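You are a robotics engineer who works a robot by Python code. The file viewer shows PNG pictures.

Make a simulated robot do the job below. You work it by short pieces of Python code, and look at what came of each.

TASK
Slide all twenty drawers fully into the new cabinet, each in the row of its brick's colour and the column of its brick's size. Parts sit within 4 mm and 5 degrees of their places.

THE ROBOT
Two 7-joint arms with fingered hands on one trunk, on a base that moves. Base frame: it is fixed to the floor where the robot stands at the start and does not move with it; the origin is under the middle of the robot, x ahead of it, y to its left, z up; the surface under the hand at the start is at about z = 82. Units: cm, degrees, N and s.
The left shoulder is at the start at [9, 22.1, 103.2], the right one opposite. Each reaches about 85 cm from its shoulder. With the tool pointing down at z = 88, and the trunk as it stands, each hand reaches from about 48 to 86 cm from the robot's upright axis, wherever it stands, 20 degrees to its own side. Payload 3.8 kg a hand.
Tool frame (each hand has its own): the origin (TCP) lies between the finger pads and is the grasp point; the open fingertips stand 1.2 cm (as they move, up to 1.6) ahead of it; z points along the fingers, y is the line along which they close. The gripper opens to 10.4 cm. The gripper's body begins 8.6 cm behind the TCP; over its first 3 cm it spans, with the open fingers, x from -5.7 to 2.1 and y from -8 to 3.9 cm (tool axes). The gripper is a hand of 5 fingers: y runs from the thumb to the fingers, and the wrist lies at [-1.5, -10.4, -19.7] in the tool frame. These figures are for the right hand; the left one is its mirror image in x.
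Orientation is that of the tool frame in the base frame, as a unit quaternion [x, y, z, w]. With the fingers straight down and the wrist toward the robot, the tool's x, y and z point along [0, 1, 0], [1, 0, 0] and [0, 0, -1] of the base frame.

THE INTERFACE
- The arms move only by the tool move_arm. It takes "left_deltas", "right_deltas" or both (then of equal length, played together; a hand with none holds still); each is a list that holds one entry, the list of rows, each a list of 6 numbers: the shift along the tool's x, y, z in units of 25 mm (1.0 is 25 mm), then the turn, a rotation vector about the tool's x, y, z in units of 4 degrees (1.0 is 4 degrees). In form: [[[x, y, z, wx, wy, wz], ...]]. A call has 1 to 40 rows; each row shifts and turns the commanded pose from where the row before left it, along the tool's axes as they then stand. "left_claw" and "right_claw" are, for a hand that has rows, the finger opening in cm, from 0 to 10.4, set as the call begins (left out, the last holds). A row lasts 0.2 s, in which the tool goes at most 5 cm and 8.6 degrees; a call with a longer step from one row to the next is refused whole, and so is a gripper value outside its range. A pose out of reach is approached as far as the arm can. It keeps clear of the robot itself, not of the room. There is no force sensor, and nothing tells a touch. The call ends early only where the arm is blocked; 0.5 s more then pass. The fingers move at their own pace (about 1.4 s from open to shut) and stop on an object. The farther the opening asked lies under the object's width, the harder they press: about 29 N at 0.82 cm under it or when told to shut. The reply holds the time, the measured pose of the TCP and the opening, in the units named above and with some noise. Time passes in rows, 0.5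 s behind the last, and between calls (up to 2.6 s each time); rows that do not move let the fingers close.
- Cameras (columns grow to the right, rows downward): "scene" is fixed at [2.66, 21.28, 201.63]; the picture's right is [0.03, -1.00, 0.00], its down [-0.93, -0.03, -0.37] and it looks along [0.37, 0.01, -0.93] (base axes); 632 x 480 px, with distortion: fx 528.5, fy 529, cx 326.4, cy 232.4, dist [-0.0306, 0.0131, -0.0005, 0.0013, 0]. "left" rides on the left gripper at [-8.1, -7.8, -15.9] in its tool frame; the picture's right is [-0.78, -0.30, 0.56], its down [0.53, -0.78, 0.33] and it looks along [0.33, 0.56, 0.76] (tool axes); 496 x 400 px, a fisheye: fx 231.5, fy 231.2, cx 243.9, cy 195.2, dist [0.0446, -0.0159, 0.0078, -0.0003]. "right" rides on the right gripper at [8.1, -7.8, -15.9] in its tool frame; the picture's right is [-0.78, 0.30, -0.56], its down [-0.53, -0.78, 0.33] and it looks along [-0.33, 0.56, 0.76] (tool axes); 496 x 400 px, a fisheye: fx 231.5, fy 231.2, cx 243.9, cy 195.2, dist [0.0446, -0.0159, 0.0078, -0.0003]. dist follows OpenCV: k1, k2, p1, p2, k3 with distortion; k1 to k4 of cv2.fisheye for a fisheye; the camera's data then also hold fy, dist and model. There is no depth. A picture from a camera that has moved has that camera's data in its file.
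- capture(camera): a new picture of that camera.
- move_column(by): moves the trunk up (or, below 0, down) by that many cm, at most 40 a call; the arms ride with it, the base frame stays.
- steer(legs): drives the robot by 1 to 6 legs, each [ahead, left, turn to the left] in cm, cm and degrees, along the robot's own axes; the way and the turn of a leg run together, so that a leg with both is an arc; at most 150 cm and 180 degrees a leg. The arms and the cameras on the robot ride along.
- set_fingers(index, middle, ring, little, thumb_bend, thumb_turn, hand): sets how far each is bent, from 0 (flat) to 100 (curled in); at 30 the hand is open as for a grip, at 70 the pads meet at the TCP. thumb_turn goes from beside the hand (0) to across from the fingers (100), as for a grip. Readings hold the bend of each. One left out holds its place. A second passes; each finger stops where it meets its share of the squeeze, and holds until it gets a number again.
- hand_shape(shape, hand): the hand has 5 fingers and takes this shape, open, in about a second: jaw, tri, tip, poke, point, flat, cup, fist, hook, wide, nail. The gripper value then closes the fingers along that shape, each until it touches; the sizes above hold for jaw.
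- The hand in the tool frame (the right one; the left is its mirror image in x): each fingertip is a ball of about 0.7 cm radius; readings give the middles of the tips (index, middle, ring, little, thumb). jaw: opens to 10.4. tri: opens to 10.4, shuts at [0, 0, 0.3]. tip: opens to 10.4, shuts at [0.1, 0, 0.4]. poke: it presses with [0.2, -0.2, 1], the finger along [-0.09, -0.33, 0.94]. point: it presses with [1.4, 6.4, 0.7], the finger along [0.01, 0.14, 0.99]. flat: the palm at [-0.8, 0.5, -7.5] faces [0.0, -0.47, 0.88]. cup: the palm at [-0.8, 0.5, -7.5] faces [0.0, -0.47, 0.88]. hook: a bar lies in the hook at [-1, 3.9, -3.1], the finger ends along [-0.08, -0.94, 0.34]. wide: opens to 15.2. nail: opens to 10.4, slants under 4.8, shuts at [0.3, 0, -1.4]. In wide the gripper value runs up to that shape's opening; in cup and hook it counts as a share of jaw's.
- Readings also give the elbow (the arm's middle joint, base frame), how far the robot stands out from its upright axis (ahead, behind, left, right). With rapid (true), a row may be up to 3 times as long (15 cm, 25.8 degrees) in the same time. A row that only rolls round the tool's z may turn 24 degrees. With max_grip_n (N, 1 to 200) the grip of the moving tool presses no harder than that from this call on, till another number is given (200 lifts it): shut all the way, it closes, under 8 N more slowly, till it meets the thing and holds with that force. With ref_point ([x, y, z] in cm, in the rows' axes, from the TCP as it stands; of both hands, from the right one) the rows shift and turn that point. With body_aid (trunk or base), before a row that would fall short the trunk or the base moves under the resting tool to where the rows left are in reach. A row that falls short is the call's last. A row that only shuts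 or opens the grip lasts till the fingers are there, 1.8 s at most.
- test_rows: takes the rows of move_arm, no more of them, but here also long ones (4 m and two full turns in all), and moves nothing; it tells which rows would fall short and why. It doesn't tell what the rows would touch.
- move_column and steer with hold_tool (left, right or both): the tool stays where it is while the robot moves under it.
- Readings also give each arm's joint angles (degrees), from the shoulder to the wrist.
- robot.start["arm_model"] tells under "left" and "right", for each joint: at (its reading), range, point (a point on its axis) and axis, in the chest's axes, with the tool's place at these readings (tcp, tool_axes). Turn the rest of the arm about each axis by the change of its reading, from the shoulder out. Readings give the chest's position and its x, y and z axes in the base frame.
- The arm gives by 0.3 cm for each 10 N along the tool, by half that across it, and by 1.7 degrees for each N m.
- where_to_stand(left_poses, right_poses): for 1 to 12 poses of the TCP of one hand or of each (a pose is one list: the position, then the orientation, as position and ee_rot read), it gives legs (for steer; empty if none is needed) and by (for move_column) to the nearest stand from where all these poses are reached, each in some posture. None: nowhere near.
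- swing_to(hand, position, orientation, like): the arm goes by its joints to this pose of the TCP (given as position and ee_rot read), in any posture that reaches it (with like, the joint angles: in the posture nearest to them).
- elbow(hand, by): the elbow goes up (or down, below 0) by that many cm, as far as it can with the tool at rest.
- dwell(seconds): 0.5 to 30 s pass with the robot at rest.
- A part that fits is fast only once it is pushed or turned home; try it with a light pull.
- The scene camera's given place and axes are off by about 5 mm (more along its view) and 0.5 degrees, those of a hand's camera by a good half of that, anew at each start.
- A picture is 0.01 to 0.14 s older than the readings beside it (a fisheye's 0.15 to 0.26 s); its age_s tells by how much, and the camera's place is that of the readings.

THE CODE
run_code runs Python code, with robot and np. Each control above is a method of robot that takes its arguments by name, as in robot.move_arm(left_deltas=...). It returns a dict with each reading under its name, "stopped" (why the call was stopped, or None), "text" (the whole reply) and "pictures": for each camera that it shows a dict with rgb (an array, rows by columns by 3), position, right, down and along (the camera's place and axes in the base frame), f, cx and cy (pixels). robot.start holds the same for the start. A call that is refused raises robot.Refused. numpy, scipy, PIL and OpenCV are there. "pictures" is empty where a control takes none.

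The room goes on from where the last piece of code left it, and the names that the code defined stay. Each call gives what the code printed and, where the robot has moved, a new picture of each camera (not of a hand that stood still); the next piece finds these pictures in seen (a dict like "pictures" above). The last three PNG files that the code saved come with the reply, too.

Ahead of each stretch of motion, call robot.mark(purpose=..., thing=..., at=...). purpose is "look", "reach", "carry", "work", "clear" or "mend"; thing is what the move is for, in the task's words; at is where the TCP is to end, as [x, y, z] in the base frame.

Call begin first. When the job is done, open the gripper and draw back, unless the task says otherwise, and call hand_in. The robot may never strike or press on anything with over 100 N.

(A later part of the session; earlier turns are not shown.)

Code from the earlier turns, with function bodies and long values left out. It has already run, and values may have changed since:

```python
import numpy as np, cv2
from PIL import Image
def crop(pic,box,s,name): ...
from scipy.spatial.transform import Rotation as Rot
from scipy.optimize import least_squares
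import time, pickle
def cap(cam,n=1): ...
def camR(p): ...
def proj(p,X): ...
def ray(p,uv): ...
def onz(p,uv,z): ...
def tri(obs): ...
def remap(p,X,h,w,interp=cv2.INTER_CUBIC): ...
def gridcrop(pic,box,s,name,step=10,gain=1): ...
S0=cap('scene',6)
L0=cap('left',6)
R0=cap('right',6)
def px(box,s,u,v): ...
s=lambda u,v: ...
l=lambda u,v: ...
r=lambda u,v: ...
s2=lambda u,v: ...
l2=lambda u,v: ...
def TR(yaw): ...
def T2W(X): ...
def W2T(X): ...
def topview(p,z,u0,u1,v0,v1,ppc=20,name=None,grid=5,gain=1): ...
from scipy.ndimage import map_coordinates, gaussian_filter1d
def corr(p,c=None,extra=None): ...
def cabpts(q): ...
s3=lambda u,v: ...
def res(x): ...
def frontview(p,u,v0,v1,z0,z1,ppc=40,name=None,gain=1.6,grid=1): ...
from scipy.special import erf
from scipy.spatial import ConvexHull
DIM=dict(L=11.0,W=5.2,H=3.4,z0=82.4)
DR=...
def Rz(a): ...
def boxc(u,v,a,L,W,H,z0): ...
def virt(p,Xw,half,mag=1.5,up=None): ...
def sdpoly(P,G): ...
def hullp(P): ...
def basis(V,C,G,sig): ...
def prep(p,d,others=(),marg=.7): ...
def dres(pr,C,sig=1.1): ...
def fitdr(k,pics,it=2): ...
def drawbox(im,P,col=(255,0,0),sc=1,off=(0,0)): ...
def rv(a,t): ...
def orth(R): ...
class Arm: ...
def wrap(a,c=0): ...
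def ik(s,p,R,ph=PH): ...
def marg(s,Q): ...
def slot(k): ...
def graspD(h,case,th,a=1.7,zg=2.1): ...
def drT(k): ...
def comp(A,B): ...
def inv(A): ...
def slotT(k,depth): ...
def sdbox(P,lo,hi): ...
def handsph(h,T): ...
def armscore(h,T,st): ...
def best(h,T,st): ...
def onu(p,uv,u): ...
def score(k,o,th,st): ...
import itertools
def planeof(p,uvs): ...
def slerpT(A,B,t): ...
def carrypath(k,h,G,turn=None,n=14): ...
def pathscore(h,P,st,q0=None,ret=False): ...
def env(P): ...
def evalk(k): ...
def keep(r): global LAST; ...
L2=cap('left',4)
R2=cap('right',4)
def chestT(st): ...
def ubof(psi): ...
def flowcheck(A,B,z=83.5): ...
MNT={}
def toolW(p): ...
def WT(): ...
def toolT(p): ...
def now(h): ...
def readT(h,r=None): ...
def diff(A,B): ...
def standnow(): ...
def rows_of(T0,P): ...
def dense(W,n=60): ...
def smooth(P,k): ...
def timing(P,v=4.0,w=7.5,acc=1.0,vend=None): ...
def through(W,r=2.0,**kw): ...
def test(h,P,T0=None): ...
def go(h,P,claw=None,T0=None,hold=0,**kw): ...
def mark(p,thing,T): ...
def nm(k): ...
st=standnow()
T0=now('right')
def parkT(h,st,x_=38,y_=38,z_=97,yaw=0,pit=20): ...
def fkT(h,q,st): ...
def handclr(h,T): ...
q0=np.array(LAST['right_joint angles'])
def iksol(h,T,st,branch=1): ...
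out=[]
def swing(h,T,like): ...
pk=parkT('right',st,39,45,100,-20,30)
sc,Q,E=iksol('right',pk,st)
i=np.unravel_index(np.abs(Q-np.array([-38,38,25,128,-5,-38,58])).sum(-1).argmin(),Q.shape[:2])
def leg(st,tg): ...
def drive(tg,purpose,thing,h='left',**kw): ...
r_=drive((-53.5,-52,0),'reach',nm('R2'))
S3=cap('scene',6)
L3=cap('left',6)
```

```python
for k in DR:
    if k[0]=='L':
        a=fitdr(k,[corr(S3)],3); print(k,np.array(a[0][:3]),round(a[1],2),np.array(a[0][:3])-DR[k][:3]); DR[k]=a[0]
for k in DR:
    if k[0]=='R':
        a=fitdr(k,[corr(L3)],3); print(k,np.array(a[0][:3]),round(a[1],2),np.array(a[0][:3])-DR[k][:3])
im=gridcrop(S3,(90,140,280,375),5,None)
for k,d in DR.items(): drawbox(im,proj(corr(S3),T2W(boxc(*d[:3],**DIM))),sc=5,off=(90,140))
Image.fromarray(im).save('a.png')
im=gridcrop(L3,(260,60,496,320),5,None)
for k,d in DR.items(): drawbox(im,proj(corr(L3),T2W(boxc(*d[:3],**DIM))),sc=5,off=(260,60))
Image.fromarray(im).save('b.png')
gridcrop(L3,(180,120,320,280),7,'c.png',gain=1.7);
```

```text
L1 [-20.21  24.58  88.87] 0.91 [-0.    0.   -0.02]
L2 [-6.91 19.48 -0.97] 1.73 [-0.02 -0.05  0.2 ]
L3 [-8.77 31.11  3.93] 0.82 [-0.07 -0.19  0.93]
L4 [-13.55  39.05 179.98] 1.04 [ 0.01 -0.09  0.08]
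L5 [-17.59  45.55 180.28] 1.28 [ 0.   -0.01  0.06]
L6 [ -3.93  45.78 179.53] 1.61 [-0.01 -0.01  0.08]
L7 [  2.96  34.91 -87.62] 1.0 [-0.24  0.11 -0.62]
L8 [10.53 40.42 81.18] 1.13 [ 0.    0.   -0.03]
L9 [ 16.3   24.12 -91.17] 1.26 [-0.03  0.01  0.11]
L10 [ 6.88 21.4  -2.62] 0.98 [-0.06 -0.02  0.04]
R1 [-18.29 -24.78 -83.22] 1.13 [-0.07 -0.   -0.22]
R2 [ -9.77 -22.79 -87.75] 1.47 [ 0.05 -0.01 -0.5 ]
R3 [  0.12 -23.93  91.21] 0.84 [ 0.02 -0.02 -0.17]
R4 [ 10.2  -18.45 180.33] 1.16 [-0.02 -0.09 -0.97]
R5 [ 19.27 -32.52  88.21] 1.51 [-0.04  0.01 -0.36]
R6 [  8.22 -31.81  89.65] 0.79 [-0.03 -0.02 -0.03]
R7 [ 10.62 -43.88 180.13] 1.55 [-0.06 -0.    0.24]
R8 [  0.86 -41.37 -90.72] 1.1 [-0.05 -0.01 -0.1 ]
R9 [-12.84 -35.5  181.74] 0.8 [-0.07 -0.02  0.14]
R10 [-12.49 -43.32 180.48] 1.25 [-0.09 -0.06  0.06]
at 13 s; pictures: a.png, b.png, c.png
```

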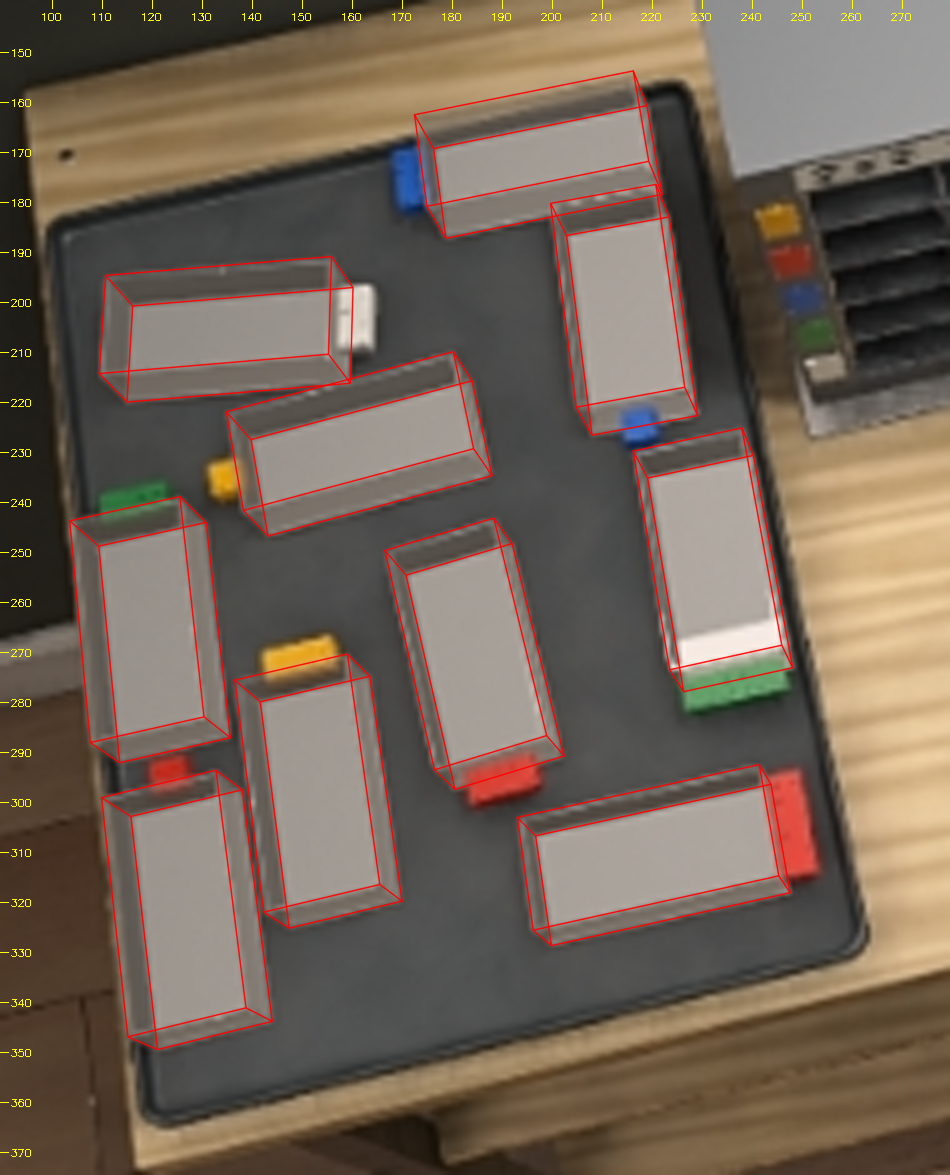

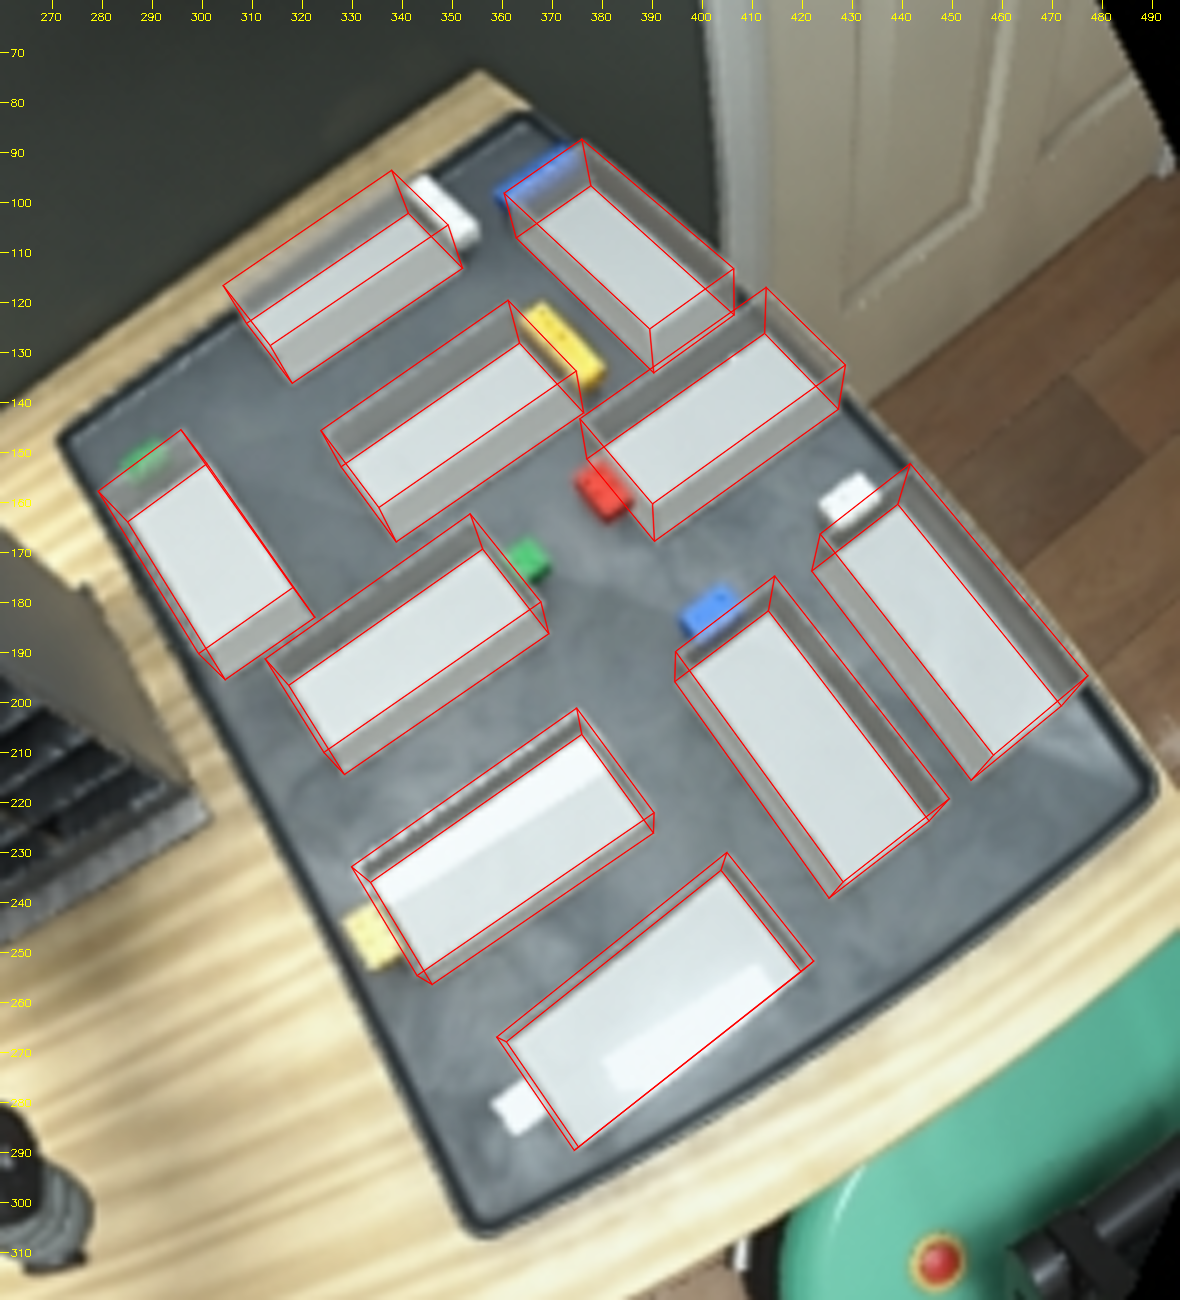

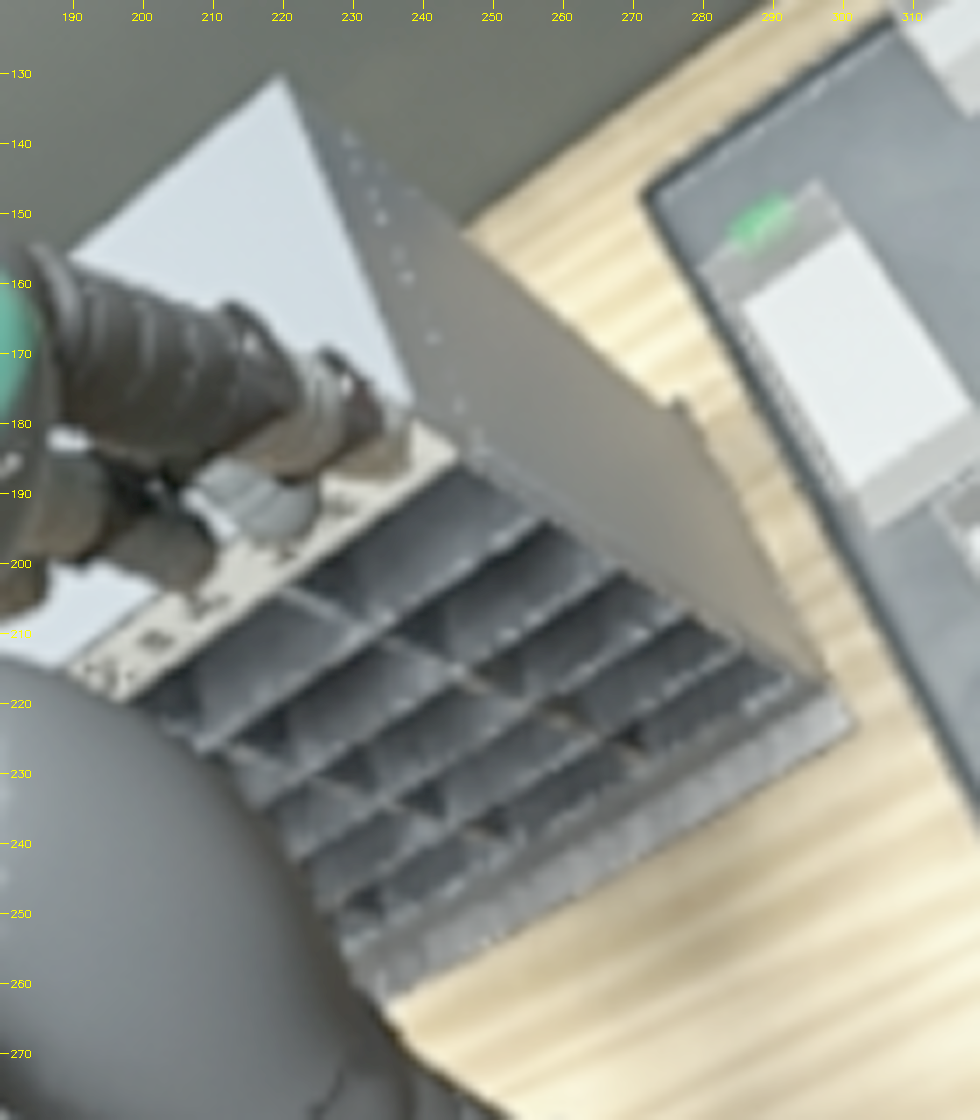

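```python
DR['R4'][:3]=[10.2,-18.4,180.2]; DR['R2'][:3]=[-9.83,-22.78,-87.7]
k='R2';h='left';G=graspD(h,'A',25,1.8,2.45);Tg=comp(drT(k),G); up=lambda T,d:(T[0]+[0,0,d],T[1])
mark('reach',nm(k),Tg)
keep(robot.hand_shape(shape='tri',hand='left'))
T0=now(h); P=through([T0,up(Tg,5)]); print(test(h,P+[Tg]),min(handclr(h,T) for T in P))
r_=go(h,P,claw=6.8); print(r_['left_fingertips'],r_['left_bend'],diff(now(h),readT(h)))
L4=cap('left',4)
a=fitdr(k,[corr(L4)],3); print(np.array(a[0][:3]),a[1])
def overlay(p,boxes,box,s,name,pts=(),gain=1.3):
    im=gridcrop(p,box,s,None,step=20,gain=gain); q=corr(p)
    for C in boxes:
        for a,b in [(0,1),(1,2),(2,3),(3,0),(4,5),(5,6),(6,7),(7,4),(0,4),(1,5),(2,6),(3,7)]:
            uv=(proj(q,T2W(np.linspace(C[a],C[b],8)))-box[:2]+.5)*s-.5; cv2.polylines(im,[np.round(uv*16).astype(np.int32)],False,(255,0,0),1,cv2.LINE_AA,4)
    for X in pts:
        uv=(proj(q,T2W(X))[0]-box[:2]+.5)*s-.5; rr=.7/np.linalg.norm(T2W(X)-q['position'])*q['f']*s; cv2.circle(im,tuple(np.round(uv).astype(int)),int(rr),(0,255,255),1,cv2.LINE_AA)
    Image.fromarray(im).save(name)
T=toolT(L4)
overlay(L4,[boxc(*DR[k][:3],**DIM)],(170,130,420,340),4.5,'a.png',pts=np.array(r_['left_fingertips'])[[0,1,4]]@T[1].T+T[0])
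```

```text
every row is in reach 5.805198618089958
left t=16.3 rows=9 err [-0.08 -0.08 -0.2   0.04  0.01  0.02] w 6.87 q [ -8  30  15 102  56 -63   1]
[[-0.9, 4.09, 0.33], [0.9, 4.12, 0.39], [2.54, -0.72, -5.6], [3.6, -0.75, -6.17], [0.0, -4.16, 0.28]] [44.0, 44.0, 95.0, 96.0, 43.0, 99.0] [ 0.04 -0.19  0.02 -0.1   0.12 -0.08]
[ -9.77 -22.29 -87.97] 2.254353402673504
at 16 s; pictures: scene, left, a.png
```

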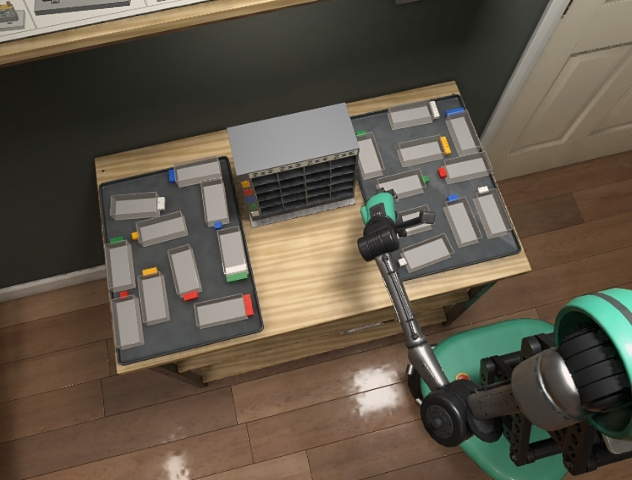

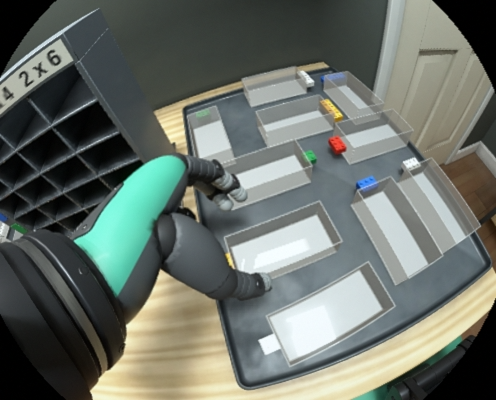

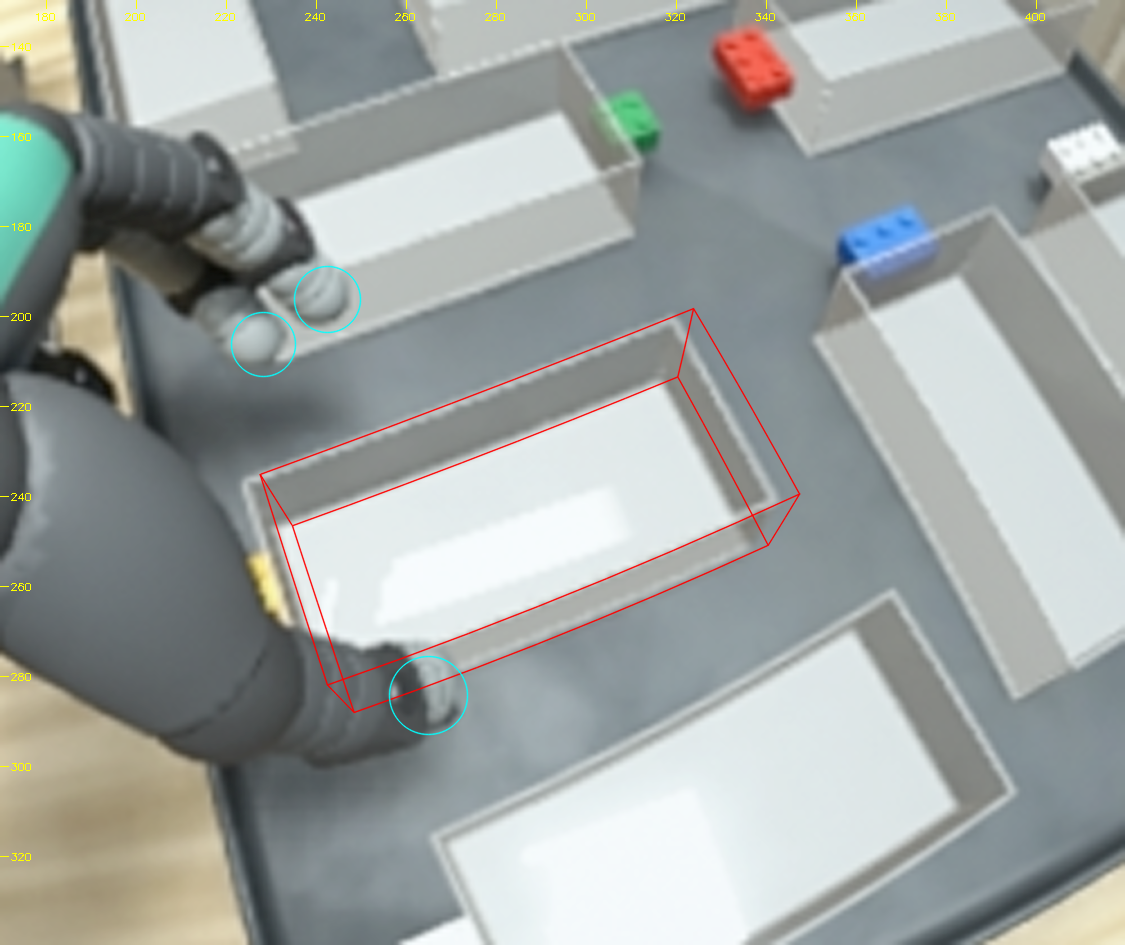

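```python
L4b=cap('left',6); print(L4b['position'],L4['position'],L4b['age_s'],np.abs(L4b['rgb'].astype(int)-L4['rgb']).mean())
gridcrop(L4b,(0,0,170,240),5,'a.png',gain=1.8)
gridcrop(L4b,(250,190,410,380),6.5,'b.png',gain=1.0)
frontview(corr(L4b),0,-14,6,84,109,44,'c.png',gain=1.8);
```

```text
[ 42.71   3.94 107.48] [ 42.71   3.94 107.48] 0.192 0.4976730510752688
at 16 s; pictures: a.png, b.png, c.png
```

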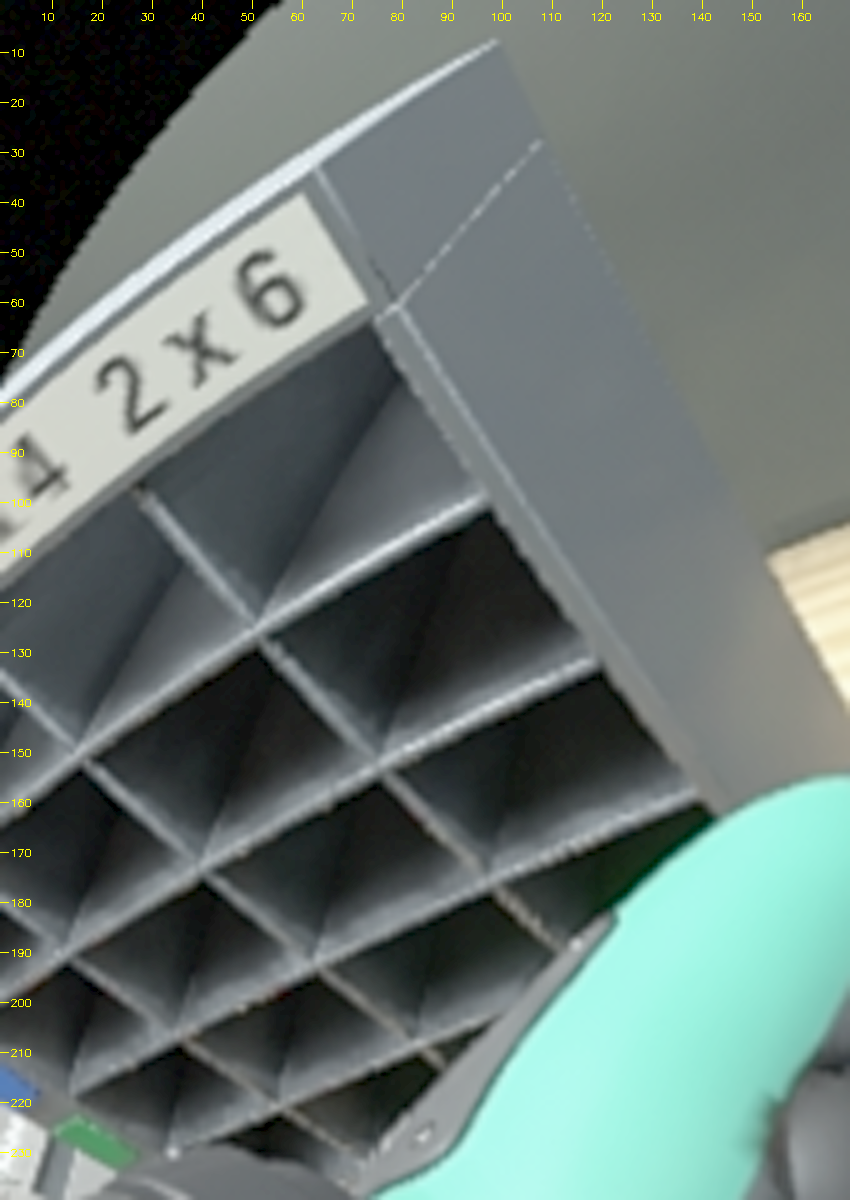

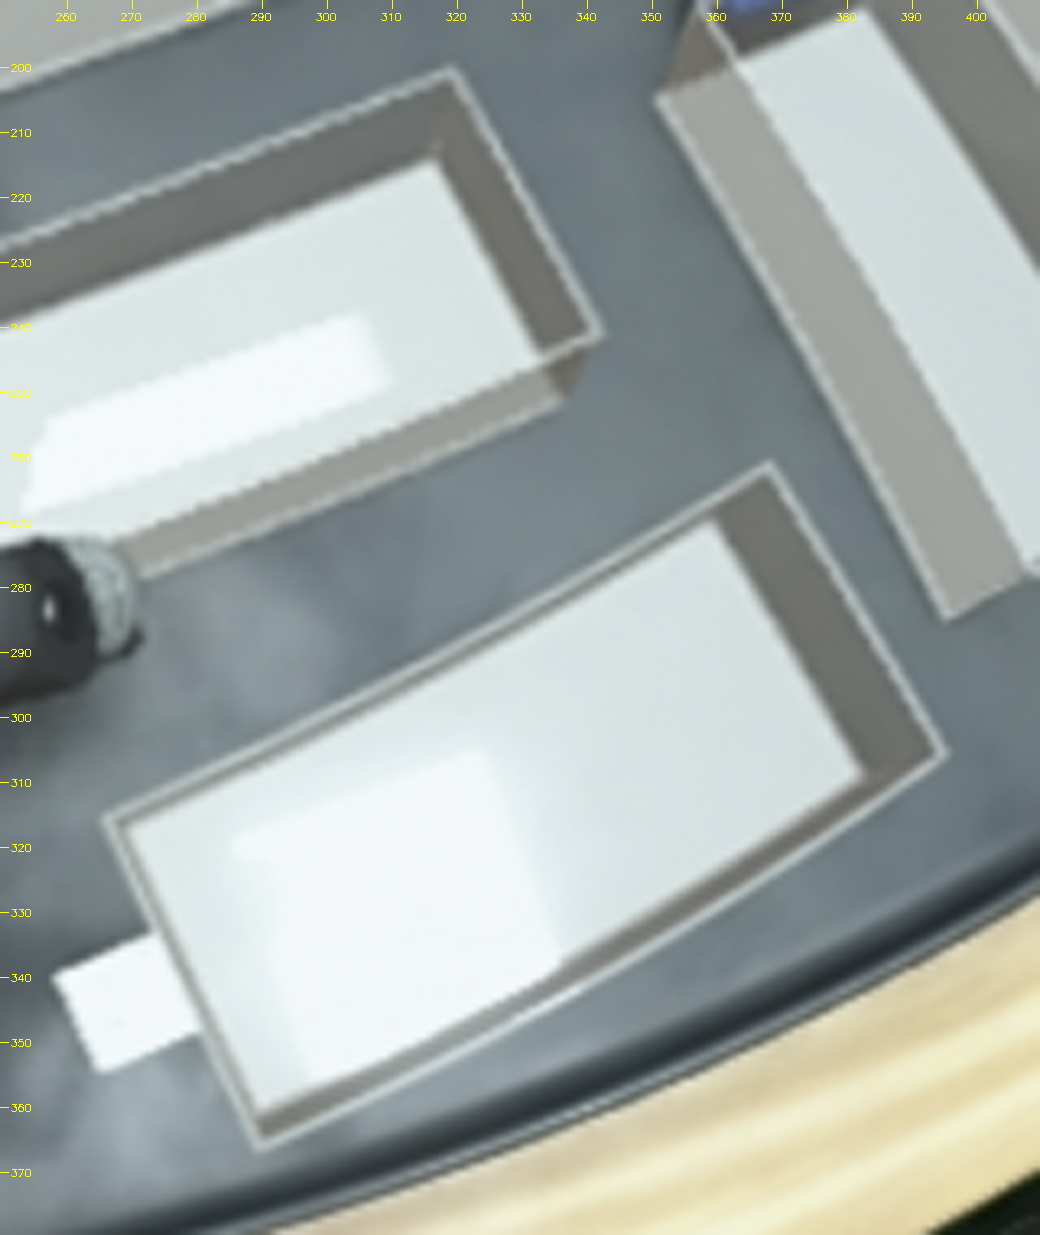

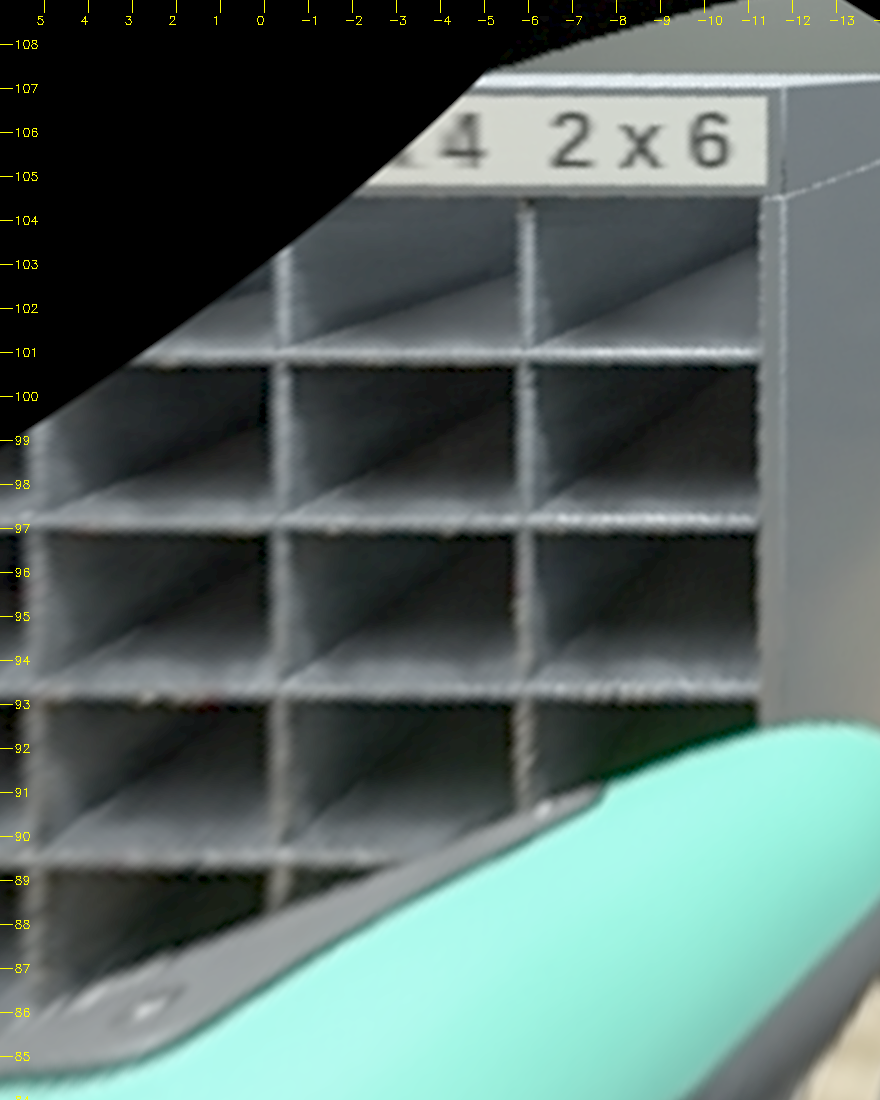

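```python
DM=np.array([11.0,5.2,3.4,.12,.15])
def dcorn(dm):
    L,W,H,t,tf=dm; r=lambda a,b,z:np.array([[a,-W/2+b,z],[L-a,-W/2+b,z],[L-a,W/2-b,z],[a,W/2-b,z]])
    return np.vstack([r(0,0,0),r(0,0,tf),r(0,0,H),r(t,t,tf),r(t,t,H)])
def pinh(V,X):
    c=(X-V['position'])@camR(V).T; return c[:,:2]/c[:,2:]*V['f']+[V['cx'],V['cy']]
def polys(V,Tw,dm,st=None):
    P=pinh(V,dcorn(dm)@Tw[1].T+Tw[0])
    if st is None:
        c=Tw[1].T@(V['position']-Tw[0]); L,W=dm[:2]; out=[c[1]<-W/2,c[0]>L,c[1]>W/2,c[0]<0]
        i1=np.r_[0:4,8:12]; st=(i1[ConvexHull(P[i1]).vertices],ConvexHull(P[:8]).vertices,out)
    return P,st
def basis2(V,Tw,dm,G,sig,st=None,ret=False):
    P,st=polys(V,Tw,dm,st); f=lambda d:.5-.5*erf(d/(sig*1.414))
    dH,dS,dFo,dTo,dFi,dTi=[sdpoly(p,G) for p in (P[st[0]],P[st[1]],P[4:8],P[8:12],P[12:16],P[16:20])]
    D=[dH,dS,dFo,dTo,dTi,np.maximum(dFo,dTo),np.maximum(dFo,dTi),np.maximum(dFi,dTi)]
    for i in range(4):
        j=(i+1)%4
        if st[2][i]: D.append(sdpoly(P[[4+i,4+j,8+j,8+i]],G))
        else: D.append(np.maximum(dTi,sdpoly(P[[12+i,12+j,16+j,16+i]],G)))
    D=np.array(D).T; B=f(D)
    if ret: return B,D,st
    return B
def handmask_build(h,pics):
    A=np.array([p['rgb'] for p in pics]).astype(float); return A
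def tippts(h,r=None):
    r=r or LAST; return np.array(r[h+'_fingertips'])
def occl(p,Xw):
    """True where the own hand hides world points: coarse capsules in the tool frame"""
    if p['cam']=='scene': return np.zeros(len(Xw),bool)
    h=p['cam']; sg=1 if h=='right' else -1; T=toolW(p); c=MNT[h][0]; tp=p.get('tips')
    if tp is None: tp=np.array([[.7*sg,5.8,.3],[-1*sg,5.9,.4],[0,0,0],[0,0,0],[0,-5.9,.2]])
    d=(Xw-T[0])@T[1]-c; d/=np.linalg.norm(d,axis=1,keepdims=True); m=np.zeros(len(Xw),bool)
    caps=[(tp[4],tp[4]*[1,.85,0]+[0,-1.3,-2],1.0,1.25),(tp[4]*[1,.85,0]+[0,-1.3,-2],[0,-3.6,-6.5],1.25,2.3),([0,-3.6,-6.5],[-1*sg,-3,-9],2.3,2.9),([-1.5*sg,0,-8.5],[-1.5*sg,-10.4,-19.7],4,6)]
    for i in (0,1): 
        kn=tp[i]*[1,.55,0]+[0,2.8,-2.6]; caps+=[(tp[i],kn,.95,1.2),(kn,[tp[i][0],3,-6.5],1.2,1.5)]
    for a,b,r0,r1 in caps:
        for t in np.linspace(0,1,9):
            s_=np.array(a)*(1-t)+np.array(b)*t-c; m|=(np.linalg.norm(np.cross(d,s_),axis=1)<r0*(1-t)+r1*t)&(d@s_>0)
    return m
def brickbox(n,m=0): 
    w=.4*n+m; return np.array([[x,y,z] for x in(-1.6-m,0) for y in(-w,w) for z in (1.2-m,2.4+m)])
def prep2(p,T,k,dm=None,others=(),band=2.6,extra=None,own=True):
    dm=DM if dm is None else dm; Tw=comp(WT(),T); ctr=Tw[0]+Tw[1]@[5.5,0,1.7]; V=virt(p,ctr,8.5,mag=1.0)
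    n=V['rgb'].shape[0]; J,I=np.meshgrid(np.arange(n),np.arange(n)); G=np.c_[J.ravel(),I.ravel()].astype(float)
    B,D,st=basis2(V,Tw,dm,G,1,ret=True); m=(np.abs(D).min(1)<band)&(D[:,0]<band)
    m&=sdpoly(hullp(pinh(V,brickbox(DR[k][4],.15)@Tw[1].T+Tw[0])),G)>1
    for o in others:
        To=comp(WT(),drT(o))
        if np.linalg.norm(To[0]+To[1][:,0]*5.5-ctr)<17:
            m&=sdpoly(hullp(pinh(V,dcorn(dm)@To[1].T+To[0])),G)>1.8; m&=sdpoly(hullp(pinh(V,brickbox(DR[o][4],.15)@To[1].T+To[0])),G)>1.5
    X=V['position']+10*(V['along']+(G[:,:1]-V['cx'])/V['f']*V['right']+(G[:,1:]-V['cy'])/V['f']*V['down'])
    idx=np.where(m)[0]
    if own: m[idx[occl(p,X[idx])]]=False
    g=V['rgb'].reshape(-1,3).astype(float); m&=g.sum(1)>25
    if extra is not None: m&=extra(V,G,X,g)
    return dict(V=V,G=G[m],y=g[m],st=st,Tw=Tw,m=m,n=n)
def dT(T,x):
    c=T[0]+T[1]@[5.5,0,1.7]; R=T[1]@Rot.from_rotvec(np.radians(x[3:6])).as_matrix(); return c+T[1]@x[:3]-R@[5.5,0,1.7],R
def res2(pr,x,dm,sig=.8,gam=1.0,w=None,ch=2):
    B=basis2(pr['V'],dT(pr['Tw'],x),dm,pr['G'],sig,pr['st']); g=(pr['G']-pr['G'].mean(0))/30
    A=np.c_[np.ones(len(g)),g,B,B[:,7:8]*g,B[:,:1]*g]; y=(pr['y'][:,ch]/255)**gam*255
    if w is None: w=np.ones(len(y))
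    Aw=A*w[:,None]; c=np.linalg.solve(Aw.T@Aw+np.eye(A.shape[1])*.02,Aw.T@(y*w)); return (A@c-y)*w
ontray=lambda V,G,X,g:(g[:,0]-g[:,2]<22)
L4b['tips']=tippts('left')
def fit6(p,T,k,dm=None,others=(),it=3,sig=.8,gam=1,prior=None,extra=ontray,bands=(5,3.5,2.6,2.6)):
    dm=DM if dm is None else dm
    for i in range(it):
        pr=prep2(p,T,k,dm,others,band=bands[i],extra=extra); w=None; x=np.zeros(6)
        if len(pr['G'])<80: return None
        sg_=sig*(1.8 if i==0 and bands[0]>4 else 1)
        for j in range(2):
            f=lambda x:np.r_[res2(pr,x,dm,sg_,gam,w),x[:3]*20,x[3:]*5]
            so=least_squares(f,x,x_scale=[.1,.1,.1,1,1,1],max_nfev=12); x=so.x; r=res2(pr,x,dm,sg_,gam); s_=1.48*np.median(np.abs(r)); w=1/np.sqrt(1+(r/(2.5*s_))**2)
        T=dT(T,x)
    return T,pr,x,w,s_,so.jac
t=time.time(); FT={}
for k in ('R1','R2','R3','R9'):
    o=fit6(corr(L4b),drT(k),k,others=[j for j in DR if j!=k]); FT[k]=o; print(k,diff(drT(k),o[0]),o[4],len(o[3]))
print(time.time()-t)
for gam in (1,2.2):
  for k in FT:
    T,pr,x,w,s_,_=FT[k]
    so=least_squares(lambda z:res2(pr,z[:6],np.r_[11,z[6:10]],z[10],gam,w),np.r_[x,DM[1:],.8],x_scale=[.1,.1,.1,1,1,1,.1,.1,.1,.1,.1]); print(gam,k,np.round(so.x[6:],3).tolist(),np.std(so.fun).round(2),so.x[:6]-x)
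```

```text
R1 [ 0.04  0.51  0.11  1.31 -0.42  0.  ] 8.271713142714155 2966
R2 [ 0.18  0.41 -0.22 -0.38 -0.92 -0.09] 4.455704308655238 2641
R3 [ 0.29  0.34 -0.25 -0.81 -1.16 -0.72] 3.6553062688816147 1567
R9 [ 0.01  0.47 -0.04  0.2  -0.36  0.26] 6.441821700606413 2462
5.900440692901611
1 R1 [5.182, 9.036, 0.124, 5.882, 0.728] 7.41 [-0.03 -0.02 -5.59 -0.12  0.03  0.01]
1 R2 [5.191, 3.314, 0.046, 0.176, 0.833] 3.97 [ 0.    0.02 -0.03 -0.73  0.3   0.11]
1 R3 [5.191, 3.521, 0.06, 0.268, 0.814] 3.28 [-0.06 -0.16 -0.34  0.17 -0.24  0.16]
1 R9 [5.121, 3.395, 0.049, 0.109, 0.692] 4.69 [-0.02  0.   -0.02  0.6  -0.42 -0.26]
2.2 R1 [5.184, -1.672, 0.13, -4.919, 0.707] 10.7 [-0.02  0.02  5.12 -0.13 -0.07  0.06]
2.2 R2 [5.165, 3.39, 0.036, 0.133, 0.788] 4.67 [-0.01  0.01 -0.07 -0.53  0.36  0.14]
2.2 R3 [5.285, 3.569, 0.055, 0.175, 0.78] 3.74 [-0.27 -0.58 -0.91  0.12 -0.61  0.41]
2.2 R9 [5.12, 3.368, 0.046, 0.078, 0.669] 5.45 [-0.02  0.01  0.    0.63 -0.47 -0.29]
at 16 s; pictures: none, as the robot has not moved
```

```python
DM=np.array([11.0,5.18,3.38,.12,.13])
CABN=['du','dv','dz','yaw','pv','pz','tv','r','labT','labB','labL','labR','top','left','right','back','sqL','sqR','sqH','sqZ','squ','labu']
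CAB=dict(du=0,dv=-.3,dz=85.62,yaw=0,pv=5.6,pz=3.8,tv=.26,r=.06,labT=106.9,labB=104.75,labL=11.1,labR=-11.45,top=107.15,left=13.4,right=-11.85,back=11.5,sqL=13.1,sqR=11.4,sqH=1.42,sqZ=1.98,squ=-.05,labu=-.02)
# dv: middle divider; dz: underside of the (virtual) bottom shelf; shelf j underside at dz+j*pz
FILLED={}
def cabX(E,c,cam):
    """edge samples -> T points. E rows: kind,i,j,t,sign"""
    kd,i,j,t,sg=E.T; X=np.zeros((len(E),3)); r=c['r']
    def put(n,u,v,z):
        m=kd==n
        for a,val in enumerate((u,v,z)): X[m,a]=np.broadcast_to(val,len(E))[m]
    vs=c['dv']+(1.5-i)*c['pv']; zc=c['dz']+(j+1)*c['pz']
    a=np.arctan2(cam[2]-zc,-cam[0]); put(0,r-r*np.sin(a),vs+t,zc+r-r*np.cos(a))
    ve=vs+sg*(c['pv']-c['tv'])/2; a=np.arctan2(sg*(cam[1]-ve),-cam[0]); put(1,r-r*np.sin(a),ve+sg*(r-r*np.cos(a)),zc+t)
    put(2,c['labu'],t,c['labT']);put(3,c['labu'],t,c['labB']);put(4,c['labu'],c['labL'],t);put(5,c['labu'],c['labR'],t)
    put(6,.03,t,c['top']-.02);put(7,c['back'],t,c['top']);put(8,t,c['left'],c['top']);put(9,t,c['right'],c['top'])
    zs=c['dz']+j*c['pz']+c['sqZ']
    put(10,c['squ'],t,zs+sg*c['sqH']);put(11,c['squ'],np.where(sg>0,c['sqL'],c['sqR']),zs+t)
    X=X@Rz(c['yaw']).T; X[:,0]+=c['du']; return X
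def cabedges(cam,near):
    E=[];TG=[];IN=[];CHN=[]   # IN: direction toward the bright side
    def add(e,tg,inn,ch=-1): E.append(e);TG.append(tg);IN.append(inn);CHN.append(ch)
    V,Z,U=np.eye(3)[1],np.eye(3)[2],np.eye(3)[0]
    for i in range(4):
        for j in range(5):
            if (i,j) in FILLED: continue
            vs=CAB['dv']+(1.5-i)*CAB['pv']; zc=CAB['dz']+(j+1)*CAB['pz']
            if cam[2]>zc and j<4 and (i,j+1) not in FILLED or j==4 and near and cam[2]>zc:
                for t in (-1.7,-.85,0,.85,1.7): add([0,i,j,t,0],V,Z)
            for sg in (1,-1):
                if near and sg*(cam[1]-(vs+sg*2.7))>1.5 and (i-sg,j) not in FILLED:
                    for t in (-.7,-1.3,-1.9,-2.5): add([1,i,j,t,sg],Z,V*sg)
    for t in np.arange(-10.5,10.6,1):
        if near: add([2,0,0,t,0],V,-Z)
        add([3,0,0,t,0],V,Z)
    for t in (105.3,105.8,106.3): add([4,0,0,t,0],Z,-V); near and add([5,0,0,t,0],Z,V)
    if cam[2]>112:
        for t in np.arange(-11,13,1.5):
            add([7,0,0,t,0],V,-U); (near or t>11.5) and add([6,0,0,t,0],V,U)
        for t in np.arange(1,11,1.2):
            cam[1]<-14 and add([9,0,0,t,0],U,V); cam[1]>16 and add([8,0,0,t,0],U,-V)
    for j in range(5):
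        for sg in (1,-1):
            for t in (11.9,12.25,12.6): near and add([10,0,j,t,sg],V,-Z*sg,j)
            for t in (-.7,0,.7): add([11,0,j,t,sg],Z,-V*sg,j)
    return np.array(E,float),np.array(TG),np.array(IN),np.array(CHN)
CW={-1:[1/3,1/3,1/3],0:[1/3,1/3,1/3],1:[-.5,1,-.5],2:[-.7,-.3,1],3:[1,-.5,-.5],4:[.6,.4,-1]}
def cabmeas(p,rng=2.5,hide=(),maskf=None,c=None):
    c=c or CAB; cam=W2T(p['position']); near=p['cam']!='scene' and np.linalg.norm(cam-[0,0,98])<42
    E,TG,IN,CHN=cabedges(cam,near); X=cabX(E,c,cam); Xw=T2W(X); uv=proj(p,Xw)
    tg=proj(p,T2W(X+TG*.1))-uv; ln=np.linalg.norm(tg,axis=1,keepdims=True); tg/=ln; n=np.c_[-tg[:,1],tg[:,0]]; n*=np.sign(np.sum(n*(proj(p,T2W(X+IN*.1))-uv),1))[:,None]
    H_,W_=p['rgb'].shape[:2]; ok=(uv[:,0]>6)&(uv[:,1]>6)&(uv[:,0]<W_-7)&(uv[:,1]<H_-7)&~occl(p,Xw)
    if p['cam']!='scene': ok&=np.hypot(uv[:,0]-p['cx'],uv[:,1]-p['cy'])<250
    for C in list(hide)+[brickbox(n_,.1)+[0,c['dv']+(1.5-i)*c['pv'],c['dz']+j*c['pz']+.25] for (i,j),n_ in FILLED.items()]:
        ok&=sdpoly(hullp(proj(p,T2W(C))),uv)>3.5
    if maskf: ok&=maskf(uv)
    ss=np.arange(-rng-1,rng+1.01,.125); im=p['rgb'].astype(np.float32); out=[]
    for a in np.where(ok)[0]:
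        al=np.linspace(-1,1,5)*ln[a,0]*3
        Q=(uv[a]+ss[:,None,None]*n[a]+al[None,:,None]*tg[a]).astype(np.float32)
        pf=(cv2.remap(im,Q[...,0],Q[...,1],cv2.INTER_CUBIC)@np.array(CW[CHN[a]])).mean(1); g=gaussian_filter1d(pf,3,order=1)*8
        gi=g[8:-8]; b=gi.argmax()
        if b in (0,len(gi)-1) or gi[b]<7: continue
        d=.5*(gi[b-1]-gi[b+1])/(gi[b-1]-2*gi[b]+gi[b+1]); out.append([a,*(uv[a]+n[a]*(ss[8+b]+d*.125)),*n[a]])
    if not out: return None
    out=np.array(out); return dict(E=E[out[:,0].astype(int)],uv=out[:,1:3],n=out[:,3:5])
def cabres(p,m,c): return np.sum((proj(p,T2W(cabX(m['E'],c,W2T(p['position']))))-m['uv'])*m['n'],1)
def showcab(p,m,box,s,name):
    im=gridcrop(p,box,s,None,step=20,gain=1.6); pr=proj(p,T2W(cabX(m['E'],CAB,W2T(p['position']))))
    for a,b in zip(m['uv'],pr):
        A=(a-box[:2]+.5)*s-.5;B=(b-box[:2]+.5)*s-.5; cv2.circle(im,tuple(np.round(A).astype(int)),2,(0,255,0),-1); cv2.circle(im,tuple(np.round(B).astype(int)),1,(255,0,0),-1)
    Image.fromarray(im).save(name)
# drawer measurement: pose in the camera frame and its information
def camT(p): return (np.asarray(p['position']),camR(p).T)
def drmeas(p,k,T=None,others=None,**kw):
    o=fit6(p,T or drT(k),k,others=[j for j in DR if j!=k and j not in GONE] if others is None else others,**kw)
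    if o is None: return None
    T,pr,x,w,s_,J=o; Hh=J[:-6].T@J[:-6]/s_**2/60
    e,Vv=np.linalg.eigh(Hh); return dict(k=k,Tc=comp(inv(camT(p)),comp(WT(),T)),sq=(Vv*np.sqrt(np.maximum(e,0))).T,T=T,s=s_,n=len(w))
def dlog(A,B):
    ca=A[0]+A[1]@[5.5,0,1.7];cb=B[0]+B[1]@[5.5,0,1.7]; return np.r_[A[1].T@(cb-ca),np.degrees(Rot.from_matrix(A[1].T@B[1]).as_rotvec())]
def drres(p,m,T): return m['sq']@dlog(comp(camT(p),m['Tc']),comp(WT(),T))
GONE=set(); OBS=[]
t=time.time()
for nme,p,ks in (('S3',S3,['L1','L3','L4','L7','L8','L10']),('S0',S0,['R1','R3','R6','R8','R9','R10']),('L0',L0,['L1','L2','L4','L10','R2','R3']),('L2',L2,['L1','L2','L4','L10','R2','R3']),('L3',L3,['R1','R3','R4','R6','R8','R9','R10']),('L4',L4b,['R1','R2','R3','R6','R8','R9','R10']),('R0',R0,['R3','R4','R6','R8','R9','R10']),('R2',R2,['R3','R4','R6','R8','R9','R10'])):
    q=corr(p); o=dict(name=nme,p=p,dr=[m for m in (drmeas(q,k,sig=.75) for k in ks) if m],cab=None if nme=='S0' else cabmeas(q,3 if nme=='L4' else 2),e=np.zeros(6)); OBS.append(o)
    print(nme,len(o['dr']),o['cab'] and len(o['cab']['E']))
print(time.time()-t)
showcab(corr(L4b),OBS[5]['cab'],(0,0,170,240),5,'a.png');showcab(corr(L0),OBS[2]['cab'],(200,40,400,250),5,'b.png');showcab(corr(S3),OBS[0]['cab'],(215,95,375,235),7,'c.png')
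```

```text
S3 6 150
S0 6 None
L0 6 287
L2 6 285
L3 7 55
L4 7 56
R0 6 71
R2 6 73
37.15516495704651
at 16 s; pictures: a.png, b.png, c.png
```

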